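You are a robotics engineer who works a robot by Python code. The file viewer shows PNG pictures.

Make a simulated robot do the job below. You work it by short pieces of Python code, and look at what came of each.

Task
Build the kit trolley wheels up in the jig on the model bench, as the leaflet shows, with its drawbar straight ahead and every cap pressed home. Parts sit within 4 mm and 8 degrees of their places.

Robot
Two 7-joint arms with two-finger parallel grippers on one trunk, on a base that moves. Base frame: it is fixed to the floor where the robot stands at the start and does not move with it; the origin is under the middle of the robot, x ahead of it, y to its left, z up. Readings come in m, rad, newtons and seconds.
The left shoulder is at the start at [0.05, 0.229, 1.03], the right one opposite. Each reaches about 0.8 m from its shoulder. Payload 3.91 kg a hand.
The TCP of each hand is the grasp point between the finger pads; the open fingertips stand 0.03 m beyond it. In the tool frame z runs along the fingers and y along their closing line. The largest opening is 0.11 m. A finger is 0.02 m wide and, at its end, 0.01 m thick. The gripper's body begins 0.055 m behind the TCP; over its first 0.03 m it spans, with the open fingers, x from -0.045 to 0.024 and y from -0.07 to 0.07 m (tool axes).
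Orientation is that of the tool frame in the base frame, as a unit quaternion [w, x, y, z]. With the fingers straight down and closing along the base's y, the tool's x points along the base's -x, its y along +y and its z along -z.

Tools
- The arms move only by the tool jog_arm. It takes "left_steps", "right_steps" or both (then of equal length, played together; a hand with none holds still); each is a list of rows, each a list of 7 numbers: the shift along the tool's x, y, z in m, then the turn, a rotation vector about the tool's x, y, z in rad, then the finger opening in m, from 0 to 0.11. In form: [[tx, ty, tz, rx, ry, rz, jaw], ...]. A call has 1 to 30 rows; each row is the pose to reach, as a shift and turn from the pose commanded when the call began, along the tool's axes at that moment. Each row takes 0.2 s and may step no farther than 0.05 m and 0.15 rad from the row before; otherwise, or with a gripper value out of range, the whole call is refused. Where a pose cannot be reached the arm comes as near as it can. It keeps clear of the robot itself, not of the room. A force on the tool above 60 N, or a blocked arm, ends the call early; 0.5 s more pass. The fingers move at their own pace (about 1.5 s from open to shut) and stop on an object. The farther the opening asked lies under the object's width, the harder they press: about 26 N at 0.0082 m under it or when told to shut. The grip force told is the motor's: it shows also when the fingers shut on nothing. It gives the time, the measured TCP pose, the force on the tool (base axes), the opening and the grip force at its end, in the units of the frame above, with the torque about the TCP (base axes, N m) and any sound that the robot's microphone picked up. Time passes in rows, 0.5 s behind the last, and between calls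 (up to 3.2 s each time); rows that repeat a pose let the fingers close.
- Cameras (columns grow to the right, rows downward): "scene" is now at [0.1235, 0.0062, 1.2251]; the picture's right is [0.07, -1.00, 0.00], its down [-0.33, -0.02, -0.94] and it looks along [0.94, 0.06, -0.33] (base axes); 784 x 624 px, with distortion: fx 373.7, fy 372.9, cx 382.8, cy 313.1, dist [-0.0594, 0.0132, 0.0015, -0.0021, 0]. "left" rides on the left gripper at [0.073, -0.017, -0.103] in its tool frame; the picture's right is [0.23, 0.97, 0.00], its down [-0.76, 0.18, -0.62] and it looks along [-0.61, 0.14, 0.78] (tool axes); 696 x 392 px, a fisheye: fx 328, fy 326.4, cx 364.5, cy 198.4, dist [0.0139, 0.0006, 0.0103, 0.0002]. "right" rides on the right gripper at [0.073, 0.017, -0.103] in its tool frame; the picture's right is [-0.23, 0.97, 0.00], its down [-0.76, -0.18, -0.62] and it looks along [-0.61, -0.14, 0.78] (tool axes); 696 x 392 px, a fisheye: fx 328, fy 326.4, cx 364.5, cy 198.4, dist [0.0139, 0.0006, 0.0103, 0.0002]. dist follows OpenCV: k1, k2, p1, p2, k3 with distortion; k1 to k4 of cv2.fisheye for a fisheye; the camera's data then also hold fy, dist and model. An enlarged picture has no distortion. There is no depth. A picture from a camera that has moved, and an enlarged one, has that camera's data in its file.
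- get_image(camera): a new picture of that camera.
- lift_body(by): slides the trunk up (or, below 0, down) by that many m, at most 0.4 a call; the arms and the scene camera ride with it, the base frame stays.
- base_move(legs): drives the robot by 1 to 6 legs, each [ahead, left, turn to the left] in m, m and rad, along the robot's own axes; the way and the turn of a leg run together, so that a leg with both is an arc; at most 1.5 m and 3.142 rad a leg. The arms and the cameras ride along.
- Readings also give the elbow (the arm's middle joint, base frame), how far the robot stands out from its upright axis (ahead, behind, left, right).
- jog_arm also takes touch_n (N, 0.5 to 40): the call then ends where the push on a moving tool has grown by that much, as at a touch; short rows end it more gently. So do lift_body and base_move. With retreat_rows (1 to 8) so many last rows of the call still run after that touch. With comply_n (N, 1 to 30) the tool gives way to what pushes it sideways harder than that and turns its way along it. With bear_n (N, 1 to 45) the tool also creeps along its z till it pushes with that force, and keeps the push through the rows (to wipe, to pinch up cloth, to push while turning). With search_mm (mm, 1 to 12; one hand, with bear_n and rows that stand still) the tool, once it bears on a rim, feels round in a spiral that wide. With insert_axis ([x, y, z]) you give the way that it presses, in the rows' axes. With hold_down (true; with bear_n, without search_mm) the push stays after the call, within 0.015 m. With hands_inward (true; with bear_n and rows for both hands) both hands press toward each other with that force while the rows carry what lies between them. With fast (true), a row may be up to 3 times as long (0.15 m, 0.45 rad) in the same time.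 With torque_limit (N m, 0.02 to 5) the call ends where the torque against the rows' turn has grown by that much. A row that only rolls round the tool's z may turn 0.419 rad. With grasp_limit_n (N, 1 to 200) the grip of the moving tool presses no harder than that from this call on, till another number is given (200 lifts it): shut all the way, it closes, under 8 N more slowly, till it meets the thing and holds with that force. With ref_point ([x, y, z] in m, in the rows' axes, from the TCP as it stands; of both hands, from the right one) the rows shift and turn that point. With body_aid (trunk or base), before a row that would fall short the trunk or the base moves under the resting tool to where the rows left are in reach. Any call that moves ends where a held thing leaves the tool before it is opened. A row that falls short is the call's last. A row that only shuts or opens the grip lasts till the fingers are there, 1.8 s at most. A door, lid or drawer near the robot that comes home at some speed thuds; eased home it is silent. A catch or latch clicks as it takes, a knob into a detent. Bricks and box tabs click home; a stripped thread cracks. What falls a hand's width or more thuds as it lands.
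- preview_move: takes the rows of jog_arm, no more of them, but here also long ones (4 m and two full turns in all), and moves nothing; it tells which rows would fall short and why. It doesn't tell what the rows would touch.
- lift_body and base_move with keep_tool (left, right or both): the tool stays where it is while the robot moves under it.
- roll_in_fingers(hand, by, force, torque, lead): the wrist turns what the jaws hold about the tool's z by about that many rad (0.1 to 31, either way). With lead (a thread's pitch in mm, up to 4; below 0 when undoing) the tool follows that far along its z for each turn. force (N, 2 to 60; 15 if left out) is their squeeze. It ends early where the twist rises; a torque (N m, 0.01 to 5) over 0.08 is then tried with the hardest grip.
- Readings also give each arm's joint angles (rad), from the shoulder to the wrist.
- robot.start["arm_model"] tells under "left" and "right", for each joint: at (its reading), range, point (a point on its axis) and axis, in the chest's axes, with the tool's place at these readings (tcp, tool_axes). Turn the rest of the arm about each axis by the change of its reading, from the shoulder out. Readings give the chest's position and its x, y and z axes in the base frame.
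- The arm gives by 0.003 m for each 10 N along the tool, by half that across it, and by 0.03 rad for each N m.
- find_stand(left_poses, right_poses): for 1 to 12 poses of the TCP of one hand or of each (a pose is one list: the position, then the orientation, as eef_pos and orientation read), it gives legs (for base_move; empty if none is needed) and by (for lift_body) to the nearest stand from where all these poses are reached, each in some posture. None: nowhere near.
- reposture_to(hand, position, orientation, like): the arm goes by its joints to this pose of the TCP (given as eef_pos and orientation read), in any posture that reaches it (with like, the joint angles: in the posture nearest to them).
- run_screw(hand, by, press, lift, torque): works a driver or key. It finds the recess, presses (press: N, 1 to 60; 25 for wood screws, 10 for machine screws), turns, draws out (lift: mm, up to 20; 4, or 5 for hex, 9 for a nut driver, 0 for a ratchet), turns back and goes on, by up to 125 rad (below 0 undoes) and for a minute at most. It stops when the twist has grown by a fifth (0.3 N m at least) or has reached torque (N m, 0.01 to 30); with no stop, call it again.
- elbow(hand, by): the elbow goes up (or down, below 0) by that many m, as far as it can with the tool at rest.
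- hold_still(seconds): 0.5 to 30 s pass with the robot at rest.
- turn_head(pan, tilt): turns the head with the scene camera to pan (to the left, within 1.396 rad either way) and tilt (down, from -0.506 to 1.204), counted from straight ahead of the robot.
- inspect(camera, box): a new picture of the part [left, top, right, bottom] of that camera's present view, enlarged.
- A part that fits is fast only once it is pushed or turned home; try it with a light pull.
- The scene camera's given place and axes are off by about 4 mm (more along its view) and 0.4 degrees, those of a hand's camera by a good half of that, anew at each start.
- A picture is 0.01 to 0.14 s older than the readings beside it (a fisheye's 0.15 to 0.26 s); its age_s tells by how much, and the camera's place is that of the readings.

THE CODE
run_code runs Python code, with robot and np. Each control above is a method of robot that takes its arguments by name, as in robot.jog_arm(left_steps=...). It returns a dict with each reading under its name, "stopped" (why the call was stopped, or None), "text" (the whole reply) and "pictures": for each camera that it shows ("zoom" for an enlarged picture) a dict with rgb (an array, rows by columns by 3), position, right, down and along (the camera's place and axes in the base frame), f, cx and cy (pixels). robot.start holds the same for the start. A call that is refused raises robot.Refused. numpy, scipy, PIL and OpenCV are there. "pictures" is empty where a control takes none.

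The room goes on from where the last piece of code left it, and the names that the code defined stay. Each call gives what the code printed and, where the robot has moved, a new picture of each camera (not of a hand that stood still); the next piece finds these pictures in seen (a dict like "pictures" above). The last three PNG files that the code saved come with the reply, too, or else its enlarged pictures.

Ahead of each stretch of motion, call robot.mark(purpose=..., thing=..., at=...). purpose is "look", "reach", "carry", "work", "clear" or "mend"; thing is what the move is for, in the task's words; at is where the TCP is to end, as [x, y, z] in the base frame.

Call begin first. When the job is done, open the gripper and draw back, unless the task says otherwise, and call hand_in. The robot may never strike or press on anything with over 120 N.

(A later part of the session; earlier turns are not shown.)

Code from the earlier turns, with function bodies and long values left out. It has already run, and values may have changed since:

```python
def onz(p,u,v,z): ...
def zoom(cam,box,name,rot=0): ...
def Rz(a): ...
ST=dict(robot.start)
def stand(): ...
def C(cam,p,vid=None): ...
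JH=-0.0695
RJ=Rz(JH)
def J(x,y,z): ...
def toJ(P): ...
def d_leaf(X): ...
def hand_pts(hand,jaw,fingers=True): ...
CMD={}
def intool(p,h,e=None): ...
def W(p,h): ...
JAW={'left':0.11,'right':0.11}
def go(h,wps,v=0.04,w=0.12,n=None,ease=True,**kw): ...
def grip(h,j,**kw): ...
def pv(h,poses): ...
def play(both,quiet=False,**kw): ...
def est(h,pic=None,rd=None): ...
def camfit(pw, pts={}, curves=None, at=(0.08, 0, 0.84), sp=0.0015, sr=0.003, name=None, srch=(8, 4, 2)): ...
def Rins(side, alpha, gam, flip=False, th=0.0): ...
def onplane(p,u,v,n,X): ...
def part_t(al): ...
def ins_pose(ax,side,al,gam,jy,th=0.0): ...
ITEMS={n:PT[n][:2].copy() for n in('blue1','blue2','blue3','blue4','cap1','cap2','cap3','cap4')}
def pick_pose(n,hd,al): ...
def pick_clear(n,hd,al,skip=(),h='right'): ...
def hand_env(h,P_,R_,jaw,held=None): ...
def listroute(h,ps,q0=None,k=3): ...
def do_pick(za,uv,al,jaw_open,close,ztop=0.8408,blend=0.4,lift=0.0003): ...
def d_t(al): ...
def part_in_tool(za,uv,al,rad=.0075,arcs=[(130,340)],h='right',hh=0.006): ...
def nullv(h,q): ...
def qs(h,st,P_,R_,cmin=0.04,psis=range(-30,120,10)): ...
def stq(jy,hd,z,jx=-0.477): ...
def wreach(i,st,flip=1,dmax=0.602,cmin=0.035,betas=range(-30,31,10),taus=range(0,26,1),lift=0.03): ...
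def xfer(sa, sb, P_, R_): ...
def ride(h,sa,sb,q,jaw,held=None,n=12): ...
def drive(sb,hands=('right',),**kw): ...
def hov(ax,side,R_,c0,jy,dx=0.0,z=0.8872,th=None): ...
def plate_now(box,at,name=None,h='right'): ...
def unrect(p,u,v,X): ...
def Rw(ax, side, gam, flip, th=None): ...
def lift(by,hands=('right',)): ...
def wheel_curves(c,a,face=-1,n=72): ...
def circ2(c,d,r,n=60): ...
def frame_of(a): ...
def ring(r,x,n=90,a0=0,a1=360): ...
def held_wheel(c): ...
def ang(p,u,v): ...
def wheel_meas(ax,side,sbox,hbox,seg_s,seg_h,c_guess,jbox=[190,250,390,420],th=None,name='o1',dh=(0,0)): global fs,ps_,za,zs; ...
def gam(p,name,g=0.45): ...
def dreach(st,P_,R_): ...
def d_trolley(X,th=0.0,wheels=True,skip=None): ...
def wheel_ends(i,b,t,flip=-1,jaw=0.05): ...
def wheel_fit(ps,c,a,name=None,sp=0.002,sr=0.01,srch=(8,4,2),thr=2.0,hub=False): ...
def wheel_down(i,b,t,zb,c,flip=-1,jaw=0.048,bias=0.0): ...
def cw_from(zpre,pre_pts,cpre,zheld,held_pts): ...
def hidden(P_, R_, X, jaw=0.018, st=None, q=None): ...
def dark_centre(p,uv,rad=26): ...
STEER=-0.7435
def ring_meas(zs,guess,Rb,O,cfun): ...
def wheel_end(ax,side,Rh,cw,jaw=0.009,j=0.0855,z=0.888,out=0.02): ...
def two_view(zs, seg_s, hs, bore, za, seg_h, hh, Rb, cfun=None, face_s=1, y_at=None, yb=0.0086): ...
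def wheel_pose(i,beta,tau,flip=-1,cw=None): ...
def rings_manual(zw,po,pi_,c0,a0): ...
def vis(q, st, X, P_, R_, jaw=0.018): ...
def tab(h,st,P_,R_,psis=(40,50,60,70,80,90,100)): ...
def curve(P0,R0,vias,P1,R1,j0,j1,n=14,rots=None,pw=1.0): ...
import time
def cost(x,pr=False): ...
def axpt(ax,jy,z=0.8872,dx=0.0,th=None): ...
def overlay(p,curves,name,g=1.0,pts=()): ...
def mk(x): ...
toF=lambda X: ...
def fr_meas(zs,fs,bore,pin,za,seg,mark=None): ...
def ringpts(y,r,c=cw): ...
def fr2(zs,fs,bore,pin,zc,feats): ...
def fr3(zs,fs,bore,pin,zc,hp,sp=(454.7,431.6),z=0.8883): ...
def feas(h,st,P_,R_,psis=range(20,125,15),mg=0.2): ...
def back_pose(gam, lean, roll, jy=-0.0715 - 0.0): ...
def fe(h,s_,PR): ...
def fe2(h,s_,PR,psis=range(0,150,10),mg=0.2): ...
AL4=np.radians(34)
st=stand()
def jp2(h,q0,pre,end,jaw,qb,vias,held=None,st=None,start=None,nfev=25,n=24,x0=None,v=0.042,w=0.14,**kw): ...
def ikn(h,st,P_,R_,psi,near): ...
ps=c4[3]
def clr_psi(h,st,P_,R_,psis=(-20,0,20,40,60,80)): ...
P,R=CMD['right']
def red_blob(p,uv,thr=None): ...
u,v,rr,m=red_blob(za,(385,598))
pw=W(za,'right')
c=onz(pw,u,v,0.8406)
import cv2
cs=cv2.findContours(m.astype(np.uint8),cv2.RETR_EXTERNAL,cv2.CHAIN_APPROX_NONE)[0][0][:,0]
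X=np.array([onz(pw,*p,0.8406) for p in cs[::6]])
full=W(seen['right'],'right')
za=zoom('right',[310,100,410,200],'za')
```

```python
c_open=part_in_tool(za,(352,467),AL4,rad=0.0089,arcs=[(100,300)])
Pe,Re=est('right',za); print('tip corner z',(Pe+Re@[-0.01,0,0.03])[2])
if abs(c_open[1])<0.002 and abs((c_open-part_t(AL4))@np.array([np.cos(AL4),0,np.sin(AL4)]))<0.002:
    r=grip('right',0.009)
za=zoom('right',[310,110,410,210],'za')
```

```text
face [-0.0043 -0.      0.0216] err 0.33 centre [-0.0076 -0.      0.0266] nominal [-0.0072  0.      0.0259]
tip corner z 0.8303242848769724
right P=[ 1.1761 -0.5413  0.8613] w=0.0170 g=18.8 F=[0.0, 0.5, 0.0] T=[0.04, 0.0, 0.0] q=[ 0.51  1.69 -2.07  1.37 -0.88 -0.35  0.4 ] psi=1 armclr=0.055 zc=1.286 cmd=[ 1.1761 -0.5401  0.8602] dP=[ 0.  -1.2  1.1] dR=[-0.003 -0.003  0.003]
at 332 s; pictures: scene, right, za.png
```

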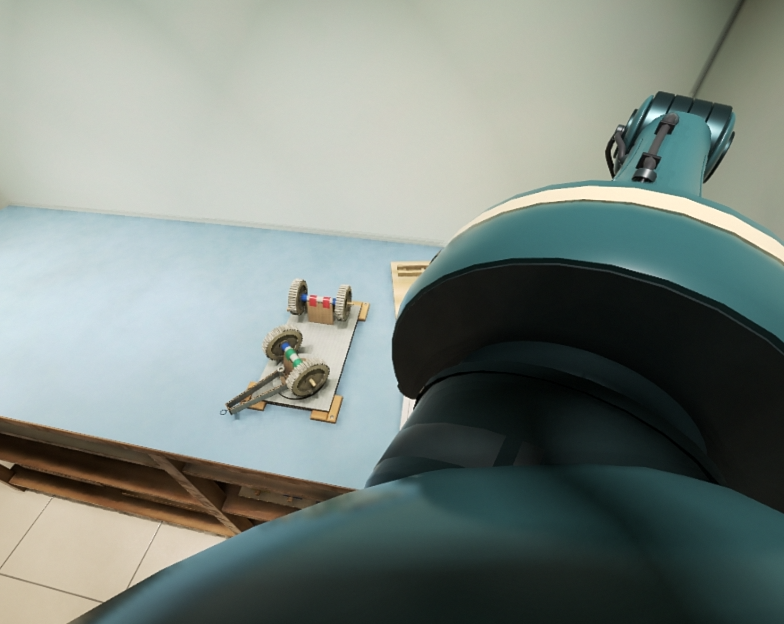

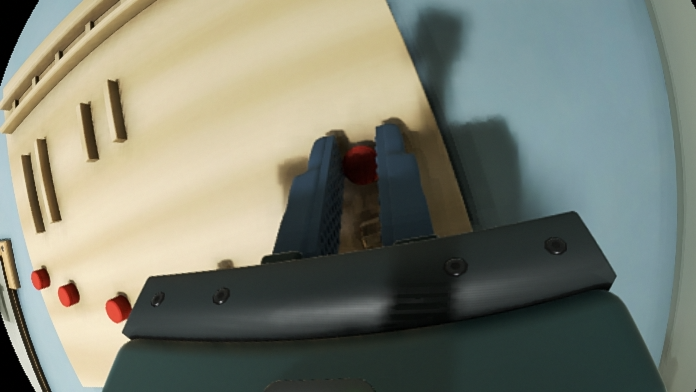

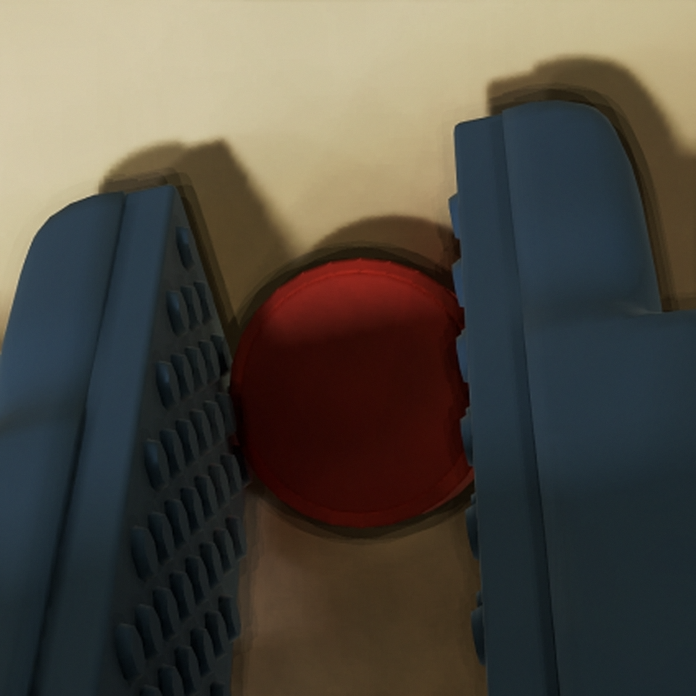

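```python
cc=part_in_tool(za,(358,393),AL4,rad=0.0089,arcs=[(100,310)]); 
Pe,Re=est('right',za); dcap=Re.T@[0,0,-1.]; print(dcap,d_t(AL4))
ITEMS.pop('cap4')
zj=zoom('scene',[190,255,390,435],'zj'); fs=camfit(C('scene',zj)); zsR=zoom('scene',[325,280,375,325],'zsR'); fsR=fs
def held_cap(c,d): return np.vstack([circ2(c+s*0.006*d,d,0.009,8) for s in (1,-1)])
P,R=CMD['right']; q0=np.array(ST['right_joint angles']); JAW['right']=0.008
def cap_pose(ax,side,al,gam,jy,c,z=0.8868,dx=0.0,th=None):
    t=(STEER if th is None else th) if ax=='F' else 0.0
    R_=Rins(side,al,np.radians(gam),False,t); return axpt(ax,side*jy,z,dx,t)-R_@c,R_
def cap_end(ax,side,al,gam,c,tip,jaw=0.008,gap=0.003,out=0.025,z=0.8868,dx=0.0,th=None):
    f=lambda j:cap_pose(ax,side,al,gam,j,c,z,dx,th); j=tip+0.006+gap
    return ([(f(j+out)[0]+[0,0,0.004],f(j)[1],jaw),(*f(j+0.006),jaw,0.01),(*f(j),jaw,0.004)],[(*f(0.0655),jaw)],(ax,side,gam))
pre=[(P+[0,0,0.012],R,0.008,0.012),(P+[0.003,0.002,0.04],R,0.008)]
end=cap_end('R',-1,AL4,-18,cc,0.0725)
qb=ikn('right',st,*end[0][0][:2],35,np.array([0.3,1.4,-1.2,1.2,0.25,0.75,1.25])); print(qb)
t0=time.time()
cR=jp2('right',q0,pre,end,0.008,qb,[[0.45,1.75,-1.75,1.35,-0.5,0.0,0.6],[0.4,1.6,-1.45,1.25,0.0,0.45,1.0]],held=held_cap(cc,dcap)); print(time.time()-t0)
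listroute('right',cR[3],k=2)
```

```text
face [-0.0041  0.0007  0.0213] err 0.28 centre [-0.0074  0.0007  0.0263] nominal [-0.0072  0.      0.0259]
[-0.5623 -0.0038  0.8269] [-0.5592  0.      0.829 ]
fit [-1.91 -0.83  2.03  3.66  1.58  1.35] n 257 med 0.07 in<1px 243 pts []
[ 1.0448  1.4353 -2.1165  1.2077  0.5504  0.8387  1.0638]
jroute cost 0.55 env 0.032 arm 0.068 len 0.37 qend [ 0.75  1.45 -1.77  1.21  0.46  0.82  1.11]
   ('R', -1, -18) score 25.3 n=25 arm=0.057 armend=0.068 env=0.032 err=0.0 jm=0.503 jmend=0.793 dq=0.1 psi=44.204 q=[ 0.822  1.376 -1.773  1.172  0.411  0.759  1.18 ] q4=1.172 q6=0.759
24.318698406219482
0 [ 1.176 -0.54   0.866] z [ 0.56  0.   -0.83] q [ 0.51  1.71 -2.06  1.4  -0.88 -0.35  0.39] psi 2 arm 0.057 env 0.005
2 [ 1.179 -0.528  0.903] z [ 0.53  0.01 -0.85] q [ 0.52  1.84 -1.95  1.5  -0.81 -0.22  0.33] psi 10 arm 0.073 env 0.037
4 [ 1.178 -0.495  0.91 ] z [ 0.46  0.06 -0.89] q [ 0.56  1.88 -1.87  1.52 -0.71 -0.07  0.43] psi 17 arm 0.084 env 0.045
6 [ 1.176 -0.455  0.916] z [ 0.38  0.15 -0.91] q [ 0.61  1.89 -1.81  1.54 -0.61  0.07  0.53] psi 24 arm 0.094 env 0.044
8 [ 1.172 -0.409  0.922] z [ 0.31  0.26 -0.92] q [ 0.67  1.88 -1.76  1.54 -0.49  0.19  0.64] psi 30 arm 0.101 env 0.056
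10 [ 1.168 -0.362  0.923] z [ 0.24  0.37 -0.9 ] q [ 0.72  1.84 -1.74  1.52 -0.37  0.29  0.75] psi 36 arm 0.103 env 0.059
12 [ 1.163 -0.314  0.917] z [ 0.16  0.48 -0.86] q [ 0.78  1.77 -1.74  1.48 -0.23  0.37  0.86] psi 39 arm 0.100 env 0.051
14 [ 1.154 -0.269  0.905] z [ 0.08  0.58 -0.81] q [ 0.81  1.67 -1.76  1.41 -0.06  0.45  0.95] psi 41 arm 0.094 env 0.041
16 [ 1.142 -0.23   0.894] z [-0.01  0.67 -0.74] q [ 0.82  1.57 -1.78  1.33  0.12  0.55  1.03] psi 41 arm 0.085 env 0.038
18 [ 1.13  -0.2    0.892] z [-0.08  0.77 -0.64] q [ 0.8   1.49 -1.79  1.26  0.32  0.7   1.08] psi 40 arm 0.077 env 0.038
20 [ 1.125 -0.178  0.898] z [-0.11  0.84 -0.53] q [ 0.77  1.44 -1.78  1.2   0.46  0.81  1.12] psi 40 arm 0.071 env 0.025
22 [ 1.126 -0.163  0.895] z [-0.11  0.84 -0.53] q [ 0.79  1.41 -1.78  1.19  0.44  0.79  1.14] psi 41 arm 0.069 env 0.010
24 [ 1.127 -0.159  0.895] z [-0.11  0.84 -0.53] q [ 0.8   1.4  -1.77  1.18  0.43  0.78  1.15] psi 42 arm 0.069 env 0.006
24 [ 1.127 -0.159  0.895] z [-0.11  0.84 -0.53] q [ 0.8   1.4  -1.77  1.18  0.43  0.78  1.15] psi 42 arm 0.069 env 0.006
at 332 s; pictures: zj.png, zsR.png
```

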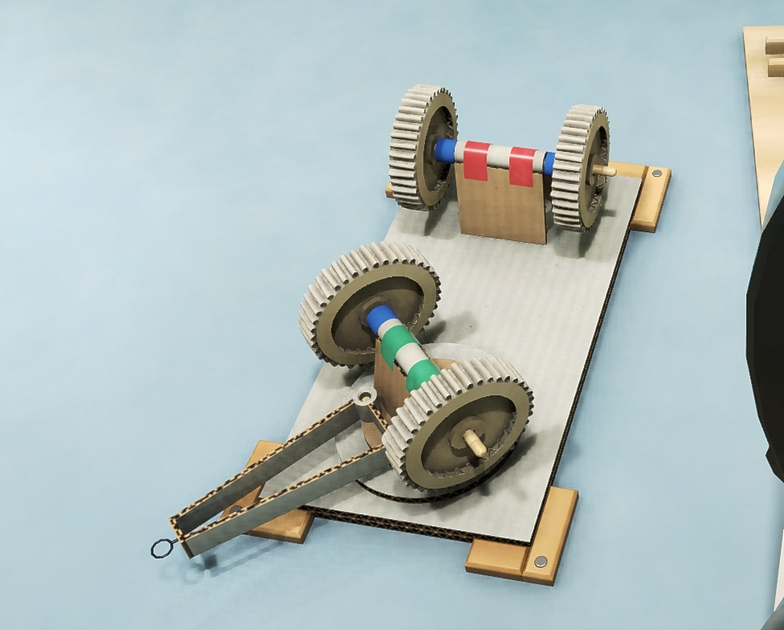

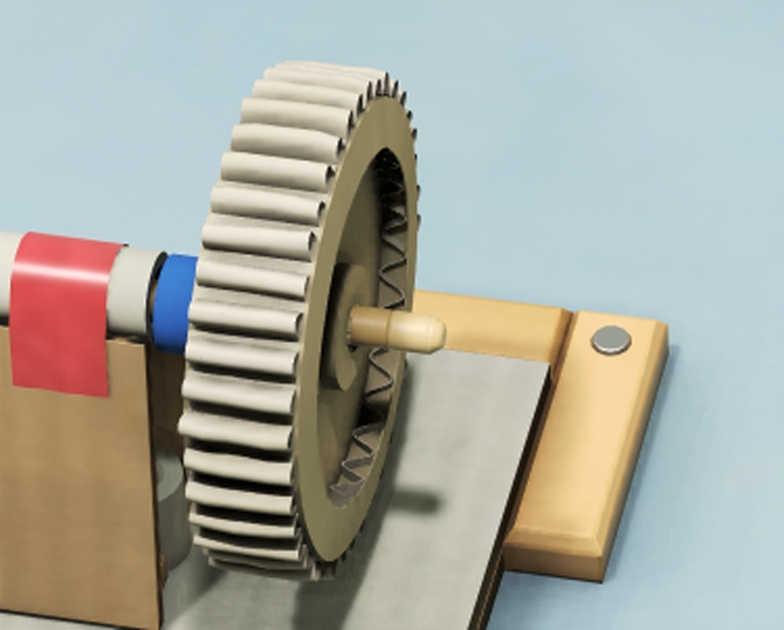

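```python
pR=fsR(zsR); pR['rgb']=zsR['rgb']
for jx in (0.1594,0.1598): print(toJ(onplane(pR,442,335.5,RJ[:,0],J(jx,0,0))),toJ(onplane(pR,390,330,RJ[:,0],J(jx,0,0))))
ps=cR[3]; pv('right',ps)
robot.mark(purpose='carry',thing='red cap',at=[float(v) for v in ps[-1][0]])
r=play({'right':ps})
zs=zoom('scene',[325,280,375,325],'zs'); za=zoom('right',[250,60,470,260],'za')
```

```text
[ 0.1594 -0.0718  0.8875] [ 0.1594 -0.0638  0.8872]
[ 0.1598 -0.0717  0.8871] [ 0.1598 -0.0637  0.8868]
every row is in reach
right P=[ 1.1268 -0.1597  0.8936] w=0.0170 g=18.8 F=[0.5, -0.2, -0.5] T=[0.04, -0.02, -0.01] q=[ 0.83  1.4  -1.82  1.18  0.44  0.79  1.15] psi=42 armclr=0.068 zc=1.285 cmd=[ 1.1267 -0.1585  0.8947] dP=[ 0.1 -1.2 -1.1] dR=[-0.002 -0.001  0.004]
at 337 s; pictures: scene, right, zs.png, za.png
```

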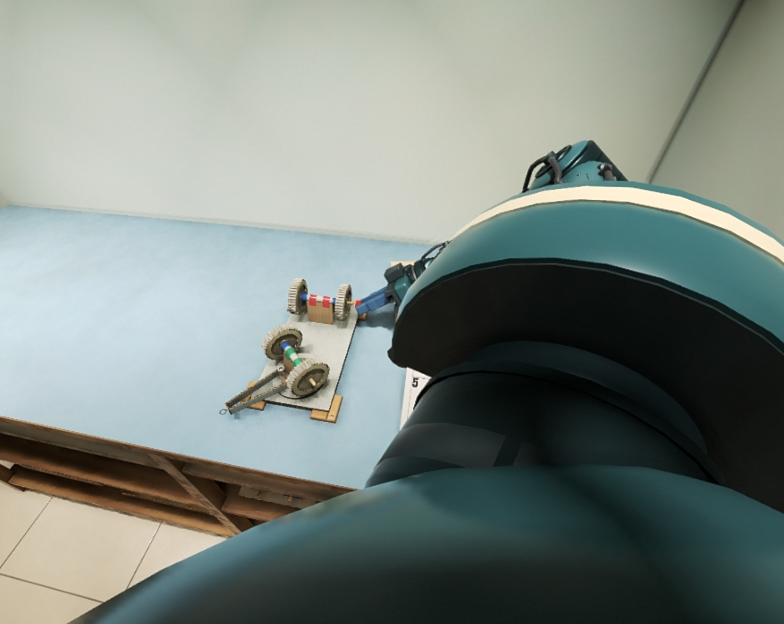

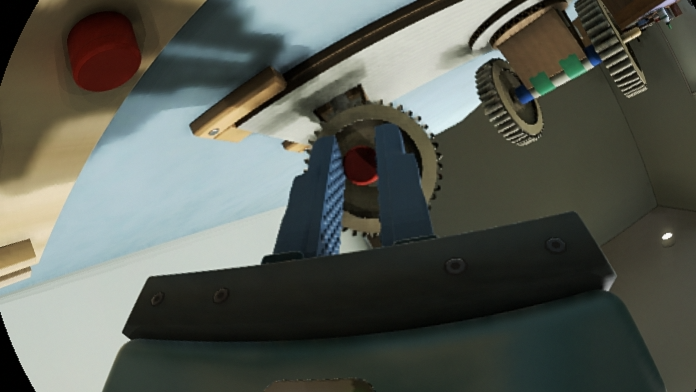

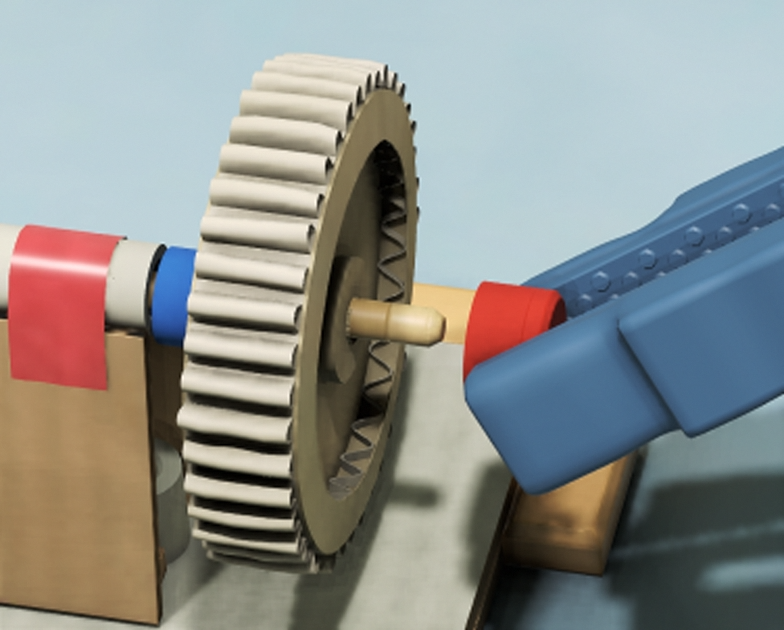

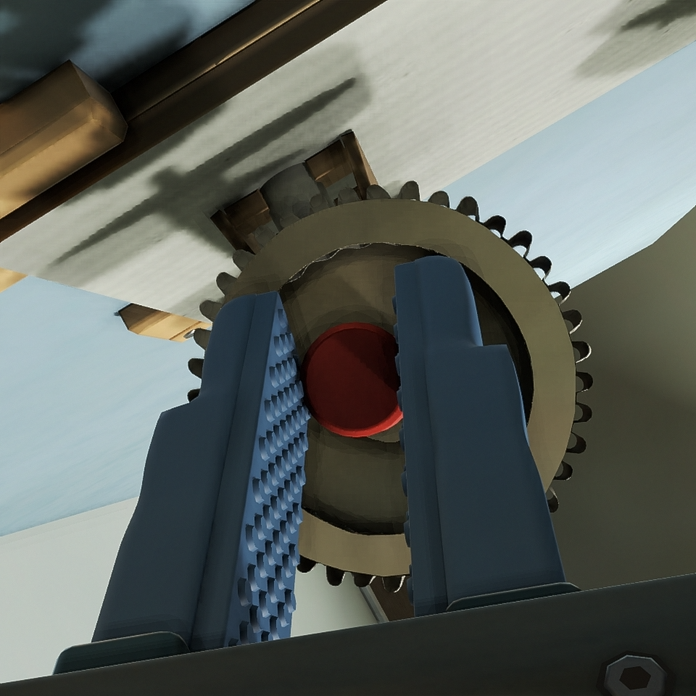

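```python
def cap_meas(h,ax,side,c,d,box=None,name='o1',th=None,ywheel=0.0495):
    zw=zoom(h,box or [280,80,460,260],'za'); ph=intool(zw,h); ph['rgb']=zw['rgb']; Pe,Re=est(h,zw)
    t=(STEER if th is None else th) if ax=='F' else 0.0; Rb=Rz(JH+t)
    c0=Re.T@(axpt(ax,side*ywheel,0.8865,0,t)-Pe); a0=Re.T@Rb[:,1]
    cwl,a=wheel_fit([ph],c0,a0,name=name,sp=0.002,sr=0.012,srch=(14,8,4,2))
    if a@d<0: a=-a
    mouth=c+0.006*d; face=cwl-0.009*a; dist=(face-mouth)@(Re.T@Rb[:,1])*(-side)
    off=Rb.T@Re@(mouth-face); print('mouth - wheel face centre (dx,dy,dz) mm',np.round(off*1000,2),'wheel axis',np.round(Rb.T@Re@a,3),'cap axis',np.round(Rb.T@Re@d,3),'kin mouth',np.round(Rb.T@(Pe+Re@mouth-axpt(ax,0,0,0,t)),4))
    return off
zc=zoom('right',[310,110,410,210],'zc'); cc2=part_in_tool(zc,(358,393),AL4,rad=0.0089,arcs=[(100,310)])
off=cap_meas('right','R',-1,cc2,dcap)
zj=zoom('scene',[190,255,390,435],'zj'); fs=camfit(C('scene',zj)); p=fs(zs); p['rgb']=zs['rgb']
tip=onplane(p,441.5,326.5,RJ[:,0],J(0.1598,0,0)); print(toJ(tip))
Pe,Re=est('right',zc); a_=RJ[:,1]
def capcurves(M,a): return [circ2(M,a,0.009,50),circ2(M-0.0108*a*np.sign(a@(M*0+a)),a,0.009,50)]
M=tip-0.0045*a_
overlay(p,[circ2(M,a_,0.009,60),circ2(M-0.012*a_,a_,0.009,60),circ2(tip,a_,0.0017,10)],'o2')
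```

```text
face [-0.0037  0.0008  0.0209] err 0.26 centre [-0.0071  0.0008  0.0259] nominal [-0.0072  0.      0.0259]
fit [ 1.15  0.76 -2.51  0.45 -2.58  0.38] n 94 med 0.53 in<1px 72 pts []
mouth - wheel face centre (dx,dy,dz) mm [  0.39 -16.31  -2.04] wheel axis [0.001 1.    0.002] cap axis [0.001 1.    0.001] kin mouth [-0.0002 -0.0775  0.8851]
fit [-1.84 -0.8   2.06  4.19  0.87  1.12] n 238 med 0.08 in<1px 226 pts []
[ 0.1598 -0.0717  0.8874]
at 337 s; pictures: o1.png, zj.png, o2.png
```

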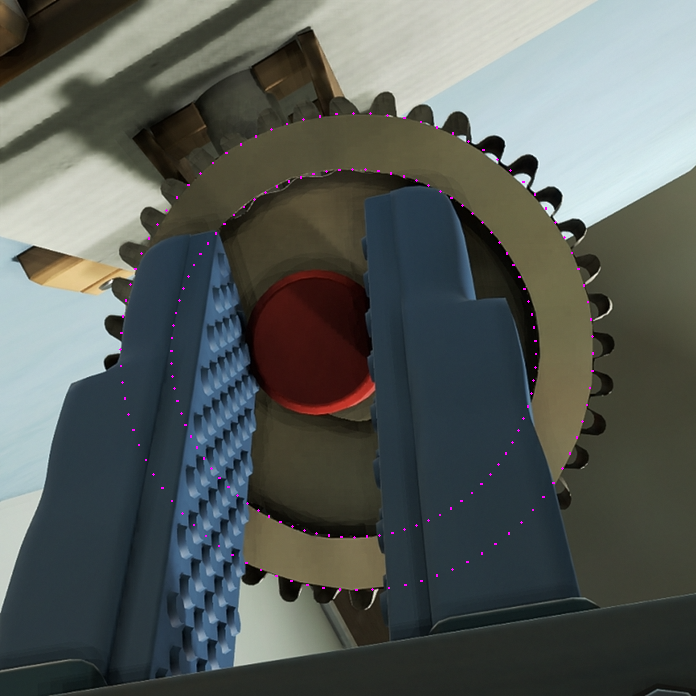

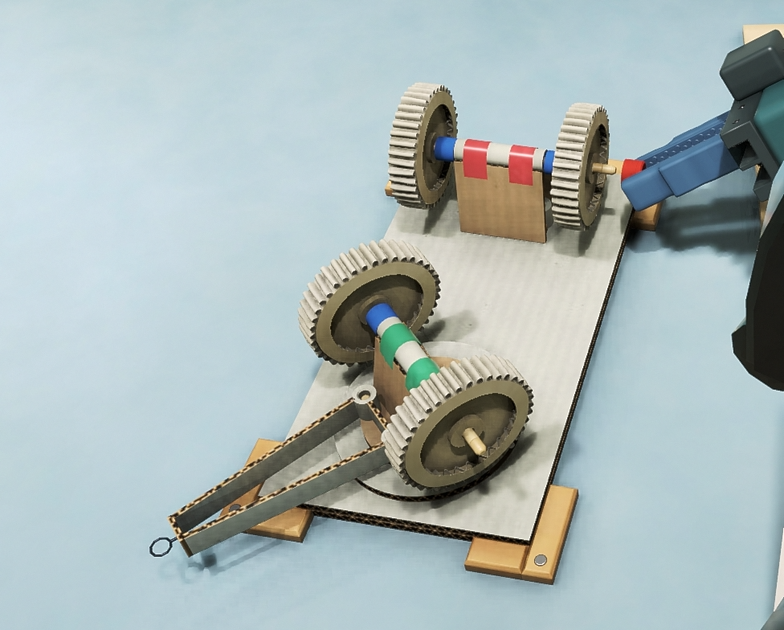

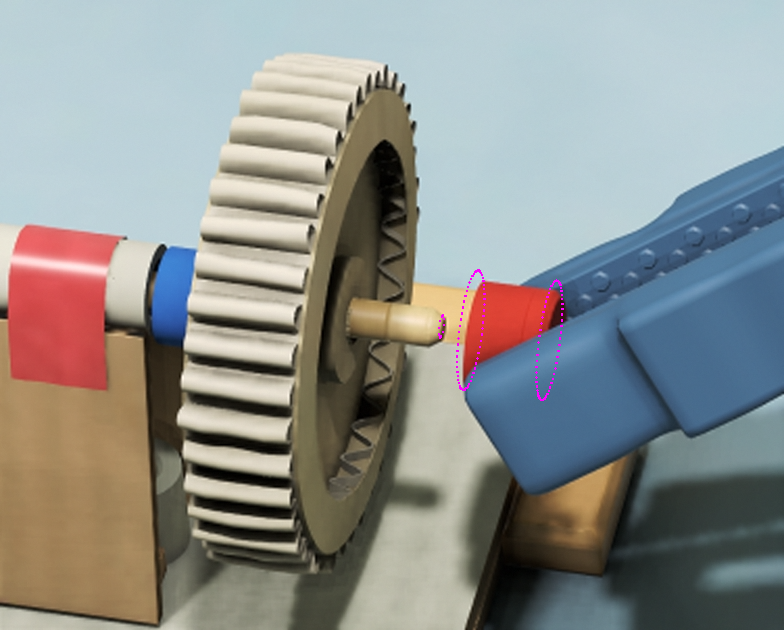

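```python
P,R=CMD['right']; Pn=P+RJ@[-0.0002,0.0036,0.0023]
robot.mark(purpose='carry',thing='red cap',at=[float(v) for v in Pn])
r=go('right',[(Pn,R,0.008)],n=3)
off=cap_meas('right','R',-1,cc2,dcap,name=None)
zs=zoom('scene',[325,280,375,325],'zs'); p=fs(zs); p['rgb']=zs['rgb']
M=tip-0.0016*a_; overlay(p,[circ2(M,a_,0.009,60),circ2(tip,a_,0.0017,10)],'o2')
```

```text
right P=[ 1.1262 -0.1554  0.8948] w=0.0170 g=19.1 F=[0.1, 0.1, 0.1] T=[-0.03, -0.05, -0.02] q=[ 0.84  1.4  -1.82  1.18  0.43  0.78  1.16] psi=42 armclr=0.070 zc=1.285 cmd=[ 1.1268 -0.1549  0.897 ] dP=[-0.6 -0.5 -2.2] dR=[-0.001 -0.     0.003]
fit [ 1.47  1.21 -1.58  1.7  -1.69  1.14] n 93 med 0.57 in<1px 70 pts []
mouth - wheel face centre (dx,dy,dz) mm [  0.23 -12.16   0.24] wheel axis [0.002 1.    0.001] cap axis [0.002 1.    0.002] kin mouth [-0.001  -0.0728  0.8868]
at 338 s; pictures: scene, right, za.png, zs.png, o2.png
```

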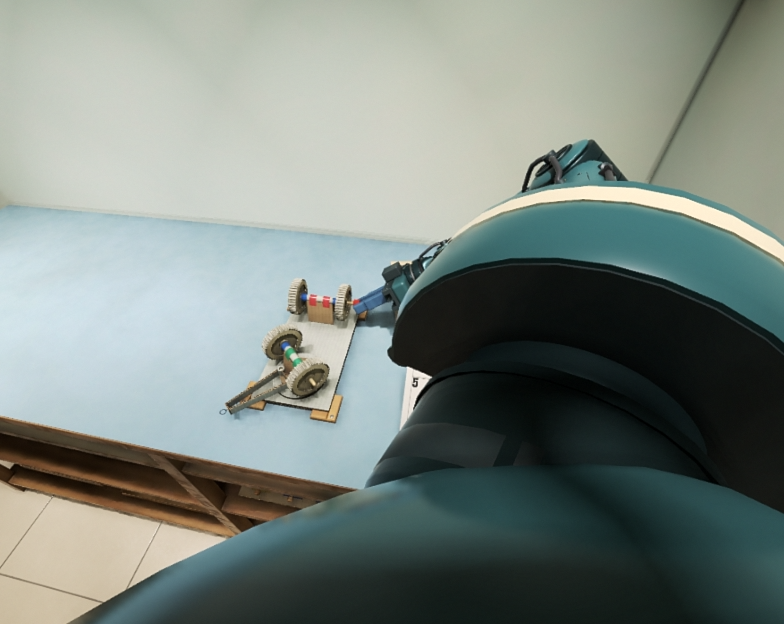

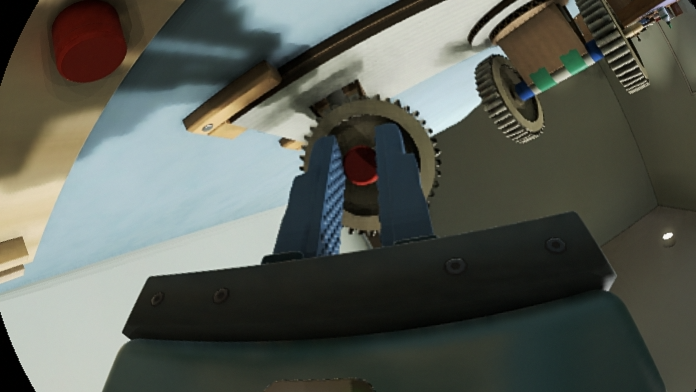

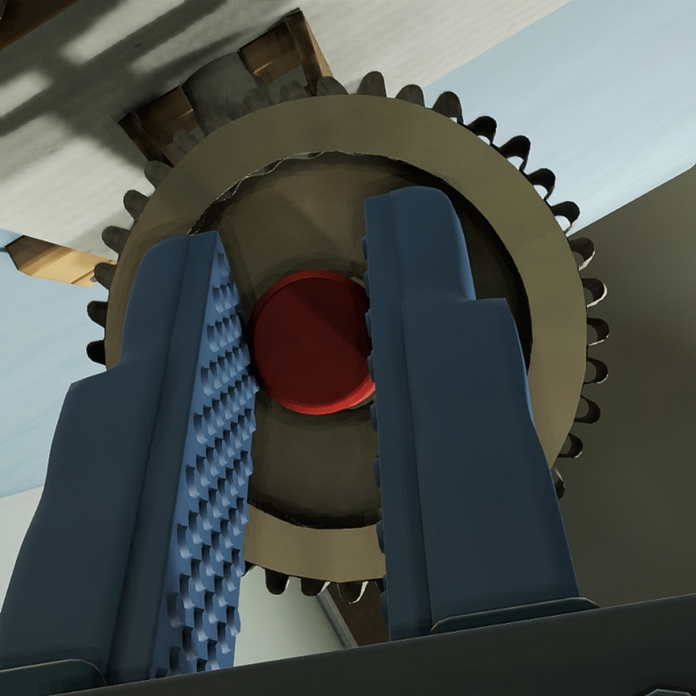

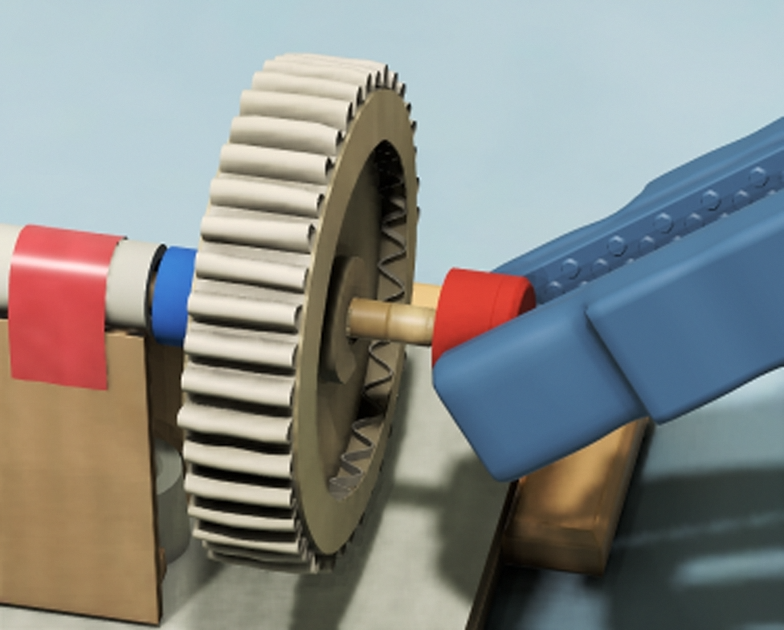

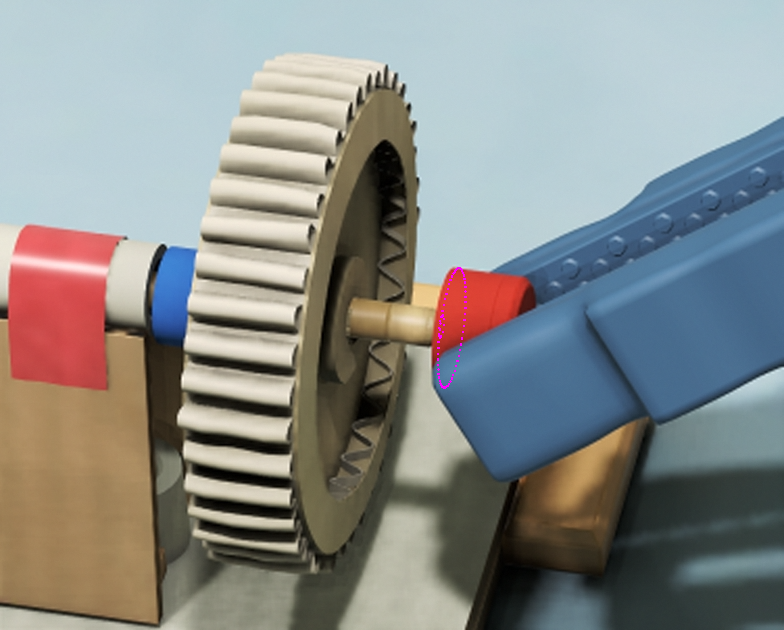

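```python
P,R=CMD['right']; Pn=P+RJ@[-0.0001,0.0075,0.0002]
robot.mark(purpose='carry',thing='red cap',at=[float(v) for v in Pn])
r=go('right',[(Pn,R,0.008,0.0015)],touch_n=5)
zs=zoom('scene',[325,280,375,325],'zs')
off=cap_meas('right','R',-1,cc2,dcap,name=None)
zl=zoom('scene',[275,270,365,330],'zl')
```

```text
right P=[ 1.127  -0.1482  0.8959] w=0.0170 g=18.4 F=[0.3, 0.4, -0.1] T=[0.03, 0.02, 0.0] q=[ 0.85  1.39 -1.81  1.18  0.42  0.77  1.18] psi=45 armclr=0.067 zc=1.285 cmd=[ 1.1272 -0.1474  0.8972] dP=[-0.2 -0.8 -1.3] dR=[-0.001 -0.     0.003]
fit [ 1.17  0.88 -2.1  -0.83  4.29 -0.53] n 89 med 0.58 in<1px 68 pts []
mouth - wheel face centre (dx,dy,dz) mm [ 0.21 -4.88  0.78] wheel axis [-0.002  1.    -0.004] cap axis [0.001 1.    0.002] kin mouth [-0.0005 -0.0658  0.8878]
at 340 s; pictures: scene, right, zs.png, za.png, zl.png
```

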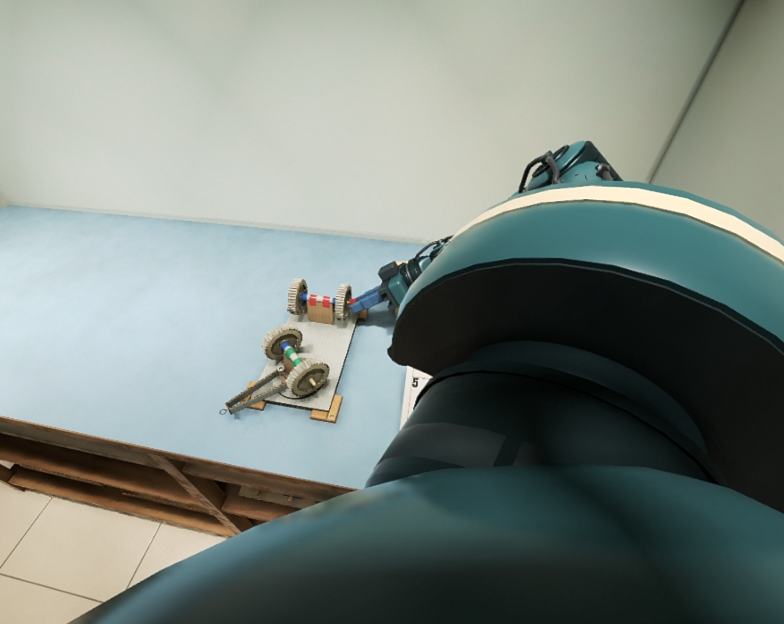

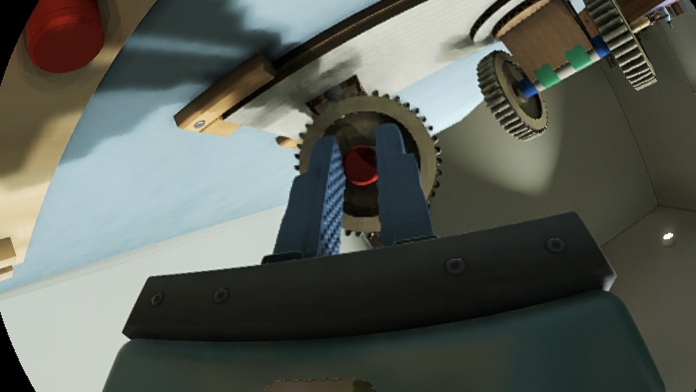

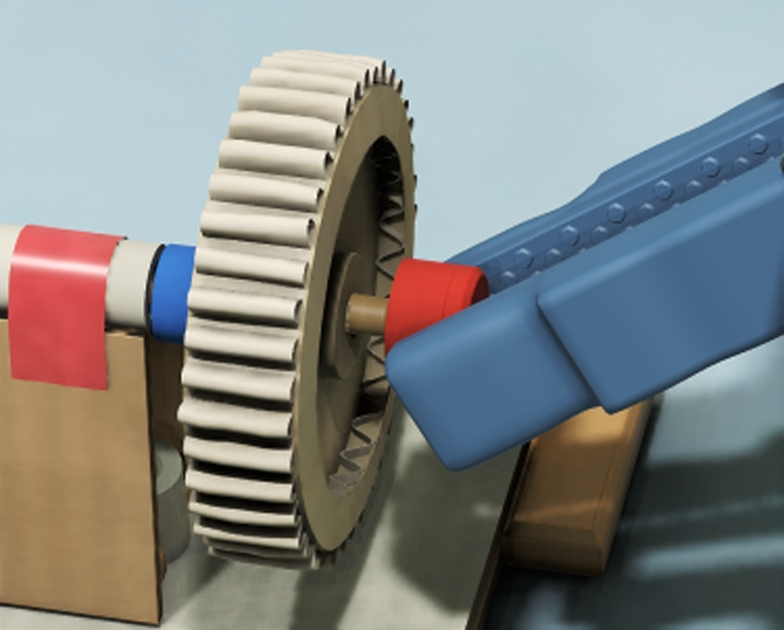

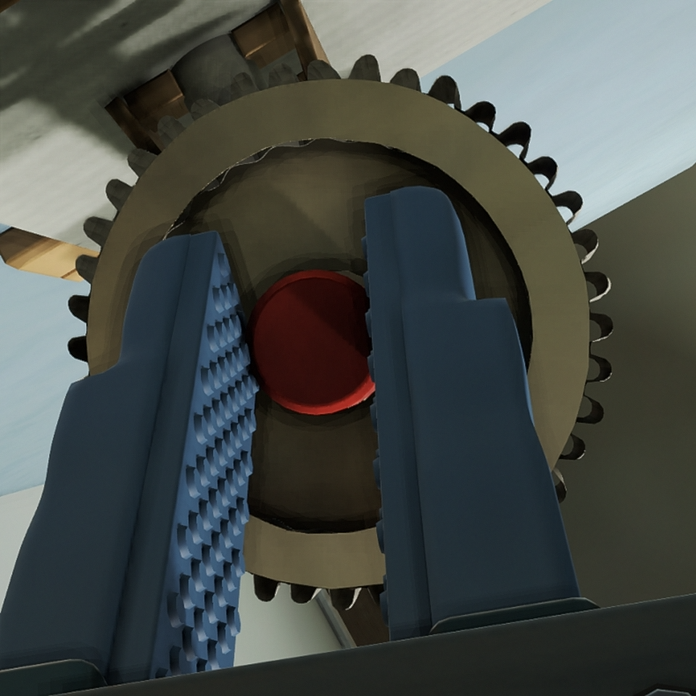

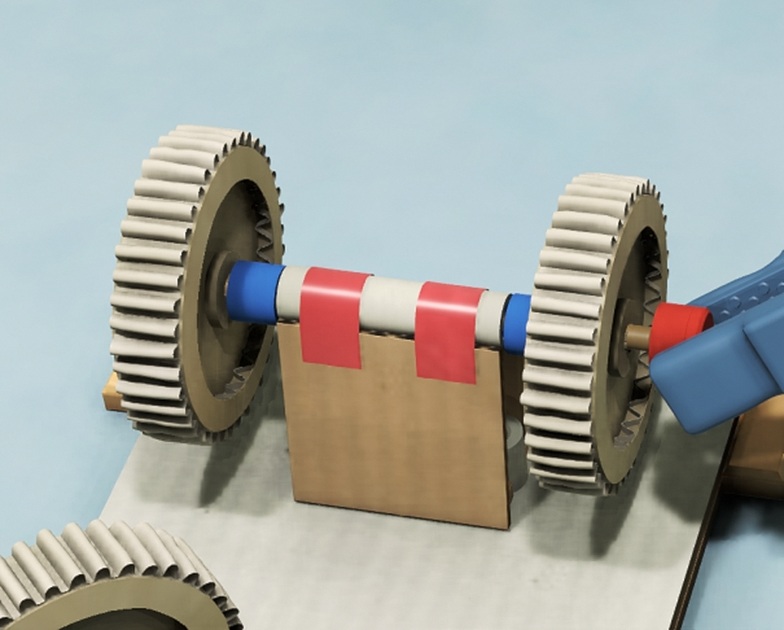

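```python
P,R=CMD['right']; Pn=P+RJ@[0,0.0052,-0.0005]
robot.mark(purpose='work',thing='red cap',at=[float(v) for v in Pn])
r=go('right',[(Pn,R,0.008,0.0015)],touch_n=5)
zs=zoom('scene',[325,280,375,325],'zs')
zl=zoom('scene',[275,270,365,330],'zl')
```

```text
right P=[ 1.128  -0.1432  0.8965] w=0.0170 g=18.6 F=[-0.9, 0.4, 0.0] T=[0.02, 0.01, -0.02] q=[ 0.86  1.38 -1.81  1.17  0.41  0.76  1.19] psi=44 armclr=0.065 zc=1.285 cmd=[ 1.1276 -0.1422  0.8967] dP=[ 0.4 -1.  -0.2] dR=[-0.001 -0.     0.003]
at 341 s; pictures: scene, right, zs.png, zl.png
```

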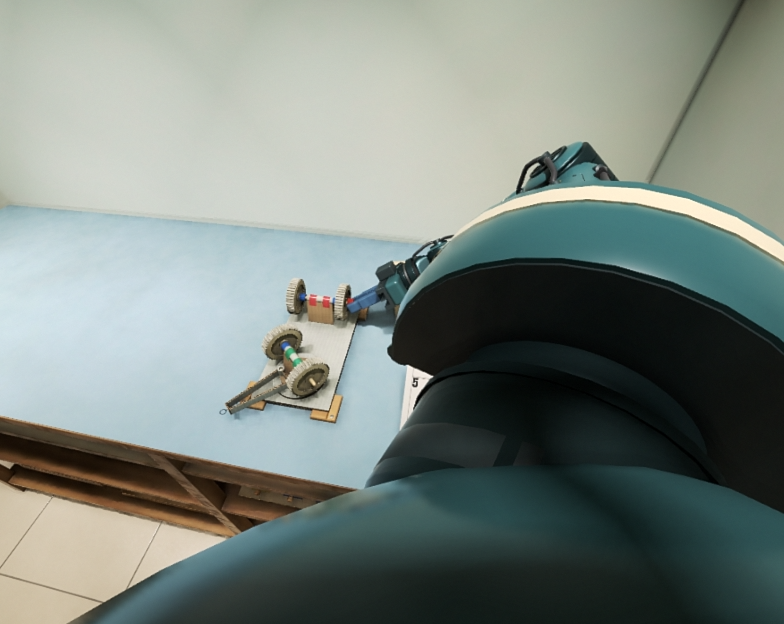

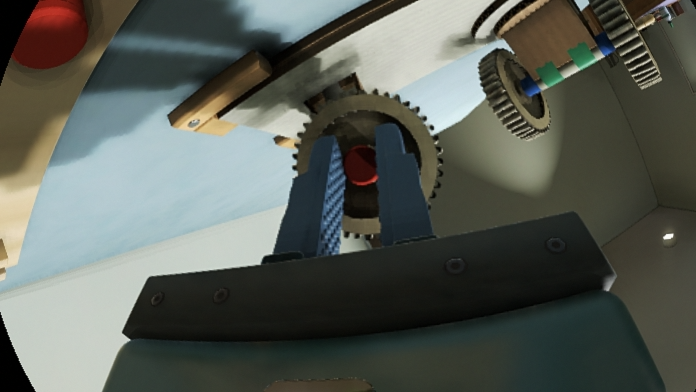

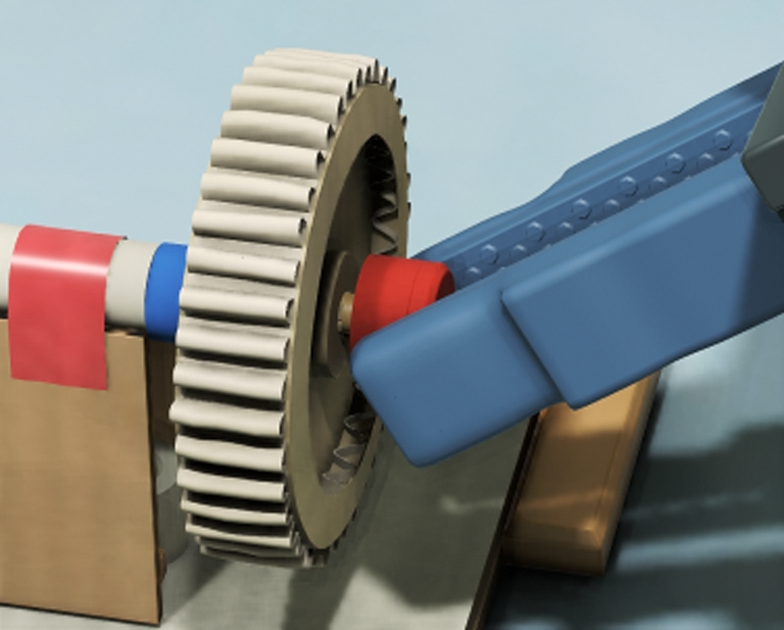

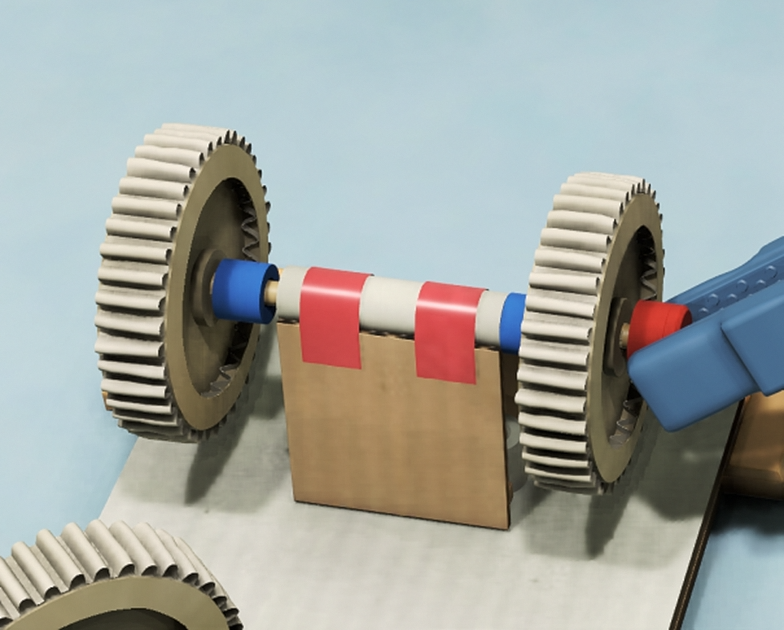

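```python
st=stand(); CAPS={('R',-1)}
for al in (36,42):
  a=np.radians(al)
  for hd in (-120,-105,-90,-75,-60):
    PR=pick_pose('cap3',np.radians(hd),a); print(al,'cap3',hd,np.round(1000*np.array(pick_clear('cap3',np.radians(hd),a))),qs('right',st,*PR,psis=range(-40,120,10)),clr_psi('right',st,*PR))
sF=stq(-0.16,-0.45,1.18)
for al in (28,32,36):
  a=np.radians(al)
  for hd in (-85,-70,-55,-40):
    PR=pick_pose('cap1',np.radians(hd),a); X,r_=hand_pts('left',0.026); X=X@PR[1].T+PR[0]
    print(al,'cap1 left',hd,'trolley %.3f leaf %.3f'%((d_trolley(X,STEER,True)-r_).min(),(d_leaf(X)-r_).min()),qs('left',sF,*PR,psis=range(0,160,10)))
  for g in (15,30,45): print('   FL',g,'env %.3f'%hand_env('left',*ins_pose('F',1,a,np.radians(g),0.105,STEER),0.017),qs('left',sF,*ins_pose('F',1,a,np.radians(g),0.085,STEER),psis=range(0,160,10)))
```

```text
36 cap3 -120 [38. 37. 97.] d=0.557 [40..40] [ 1.2  1.2 -2.2  1.  -1.2  1.3  2.9] c82 [40..70] [ 1.   1.2 -1.9  1.   1.8 -1.4 -0.2] c73 [79, 88, 90, 81, 61, 25]
36 cap3 -105 [42. 37. 88.] d=0.535 [40..70] [ 1.1  1.3 -1.9  1.1 -1.5  1.3  2.8] c74 [40..70] [ 1.1  1.3 -1.9  1.1  1.6 -1.3 -0.3] c74 [76, 84, 87, 81, 62, 27]
36 cap3 -90 [41. 37. 70.] d=0.509 [40..70] [ 1.2  1.3 -2.   1.3 -1.7  1.3  2.8] c67 [40..70] [ 1.2  1.3 -2.   1.3  1.4 -1.3 -0.3] c67 [67, 74, 77, 73, 57, 24]
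36 cap3 -75 [36. 37. 51.] d=0.483 [50..60] [ 1.2  1.4 -2.1  1.5 -1.9  1.2  2.7] c55 [50..60] [ 1.2  1.4 -2.1  1.5  1.2 -1.2 -0.4] c55 [53, 58, 62, 60, 47, 17]
36 cap3 -60 [31. 37. 34.] d=0.458 [50..50] [ 1.2  1.4 -2.1  1.6 -2.1  1.2  2.7] c40 [50..50] [ 1.2  1.4 -2.1  1.6  1.  -1.2 -0.5] c40 [35, 41, 45, 44, 33, 6]
42 cap3 -120 [33. 30. 97.] d=0.575 [30..60] [ 1.   1.1 -1.8  0.8 -1.4  1.5  2.9] c59 [30..60] [ 1.   1.1 -1.8  0.8  1.7 -1.5 -0.3] c59 [64, 73, 74, 67, 46, 16]
42 cap3 -105 [37. 29. 89.] d=0.549 [40..60] [ 1.   1.2 -1.9  1.  -1.6  1.4  2.8] c65 [40..60] [ 1.   1.2 -1.9  1.   1.6 -1.4 -0.3] c65 [68, 74, 77, 71, 53, 19]
42 cap3 -90 [36. 29. 68.] d=0.521 [40..60] [ 1.1  1.2 -2.   1.2 -1.7  1.4  2.8] c61 [40..60] [ 1.1  1.2 -2.   1.2  1.4 -1.4 -0.3] c61 [63, 67, 69, 66, 51, 19]
42 cap3 -75 [32. 31. 46.] d=0.491 [40..60] [ 1.1  1.3 -2.   1.4 -1.9  1.3  2.8] c49 [40..60] [ 1.1  1.3 -2.   1.4  1.2 -1.3 -0.4] c49 [49, 52, 54, 53, 41, 12]
42 cap3 -60 [28. 29. 27.] d=0.462 [30, 32, 35, 34, 26, 0]
28 cap1 left -85 trolley -0.003 leaf 0.104 d=0.560 [50..150] [ 1.6  0.5 -2.3  1.  -0.5  0.7 -1.1] c147 [50..150] [ 1.6  0.5 -2.3  1.   2.6 -0.7  2.1] c147
28 cap1 left -70 trolley -0.003 leaf 0.095 d=0.540 [50..150] [ 1.7  0.5 -2.4  1.1 -0.8  0.5 -0.6] c133 [50..150] [ 1.7  0.5 -2.4  1.1  2.4 -0.5  2.5] c133
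28 cap1 left -55 trolley -0.003 leaf 0.078 d=0.524 [50..150] [ 1.7  0.5 -2.4  1.2 -1.1  0.4 -0. ] c111 [150..150] [ 0.7  0.3 -0.4  1.2  0.7 -1.4  2.8] c99
28 cap1 left -40 trolley -0.003 leaf 0.063 d=0.513 [50..150] [ 1.7  0.5 -2.4  1.3 -1.5  0.5  0.6] c87 [50..120] [ 1.7  0.5 -2.4  1.3  1.6 -0.5 -2.5] c87
   FL 15 env 0.010 d=0.585 [40..90] [ 1.4  1.  -2.2  0.7 -0.2  1.8  0.5] c252 [70..90] [ 1.1  1.  -1.6  0.7  2.6 -1.8 -2.5] c252
   FL 30 env 0.006 d=0.579 [40..100] [ 1.3  1.1 -2.1  0.8 -0.1  1.7  0.2] c269 [70..100] [ 1.1  1.1 -1.6  0.8  2.7 -1.7 -2.8] c269
   FL 45 env 0.005 d=0.577 [40..110] [ 1.3  1.1 -2.1  0.8 -0.   1.7 -0. ] c283 [90..110] [ 0.7  1.1 -0.9  0.8  2.5 -1.8 -2.9] c283
32 cap1 left -85 trolley -0.003 leaf 0.105 d=0.557 [50..150] [ 1.6  0.5 -2.3  1.  -0.4  0.7 -1.2] c155 [50..150] [ 1.6  0.5 -2.3  1.   2.7 -0.7  2. ] c155
32 cap1 left -70 trolley -0.003 leaf 0.095 d=0.534 [50..150] [ 1.7  0.6 -2.4  1.1 -0.7  0.5 -0.7] c137 [50..150] [ 1.7  0.6 -2.4  1.1  2.5 -0.5  2.4] c137
32 cap1 left -55 trolley -0.003 leaf 0.077 d=0.515 [50..150] [ 1.7  0.6 -2.4  1.3 -1.2  0.4  0. ] c111 [150..150] [ 0.7  0.4 -0.4  1.3  0.7 -1.3  2.8] c103
32 cap1 left -40 trolley -0.003 leaf 0.059 d=0.503 [50..150] [ 1.7  0.5 -2.4  1.3 -1.7  0.4  0.8] c83 [50..120] [ 1.7  0.5 -2.4  1.3  1.4 -0.4 -2.4] c83
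   FL 15 env 0.021 d=0.573 [50..100] [ 1.5  1.  -2.2  0.8 -0.2  1.7  0.5] c260 [70..100] [ 1.2  1.1 -1.7  0.8  2.6 -1.7 -2.5] c260
   FL 30 env 0.017 d=0.566 [50..120] [ 1.4  1.1 -2.2  0.9 -0.1  1.6  0.2] c279 [70..120] [ 1.1  1.2 -1.6  0.9  2.7 -1.6 -2.7] c279
   FL 45 env 0.013 d=0.564 [40..120] [ 1.4  1.1 -2.2  0.9 -0.   1.6 -0. ] c295 [90..120] [ 0.6  1.1 -0.9  0.9  2.5 -1.7 -2.9] c295
36 cap1 left -85 trolley -0.003 leaf 0.106 d=0.555 [50..150] [ 1.6  0.6 -2.3  1.  -0.3  0.6 -1.3] c164 [60..150] [ 1.5  0.6 -2.1  1.   2.6 -0.7  2. ] c165
36 cap1 left -70 trolley -0.003 leaf 0.095 d=0.529 [50..150] [ 1.7  0.6 -2.4  1.2 -0.6  0.4 -0.9] c142 [50..150] [ 1.7  0.6 -2.4  1.2  2.6 -0.4  2.3] c142
36 cap1 left -55 trolley -0.004 leaf 0.076 d=0.508 [50..150] [ 1.7  0.6 -2.4  1.3 -1.3  0.3  0.1] c111 [150..150] [ 0.6  0.4 -0.3  1.3  0.7 -1.2  2.8] c107
36 cap1 left -40 trolley -0.003 leaf 0.056 d=0.494 [50..150] [ 1.7  0.6 -2.4  1.4 -2.   0.4  1. ] c80 [50..130] [ 1.7  0.6 -2.4  1.4  1.2 -0.4 -2.1] c80
   FL 15 env 0.026 d=0.561 [50..110] [ 1.6  1.1 -2.3  0.9 -0.2  1.6  0.5] c267 [60..110] [ 1.4  1.1 -2.   0.9  2.7 -1.6 -2.5] c267
   FL 30 env 0.027 d=0.553 [50..120] [ 1.6  1.2 -2.3  1.  -0.1  1.5  0.3] c289 [70..120] [ 1.1  1.2 -1.6  1.   2.7 -1.5 -2.7] c289
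   FL 45 env 0.021 d=0.550 [50..130] [ 1.5  1.2 -2.3  1.  -0.   1.5 -0. ] c307 [80..130] [ 0.7  1.2 -1.1  1.   2.6 -1.5 -2.9] c307
at 341 s; pictures: none, as the robot has not moved
```

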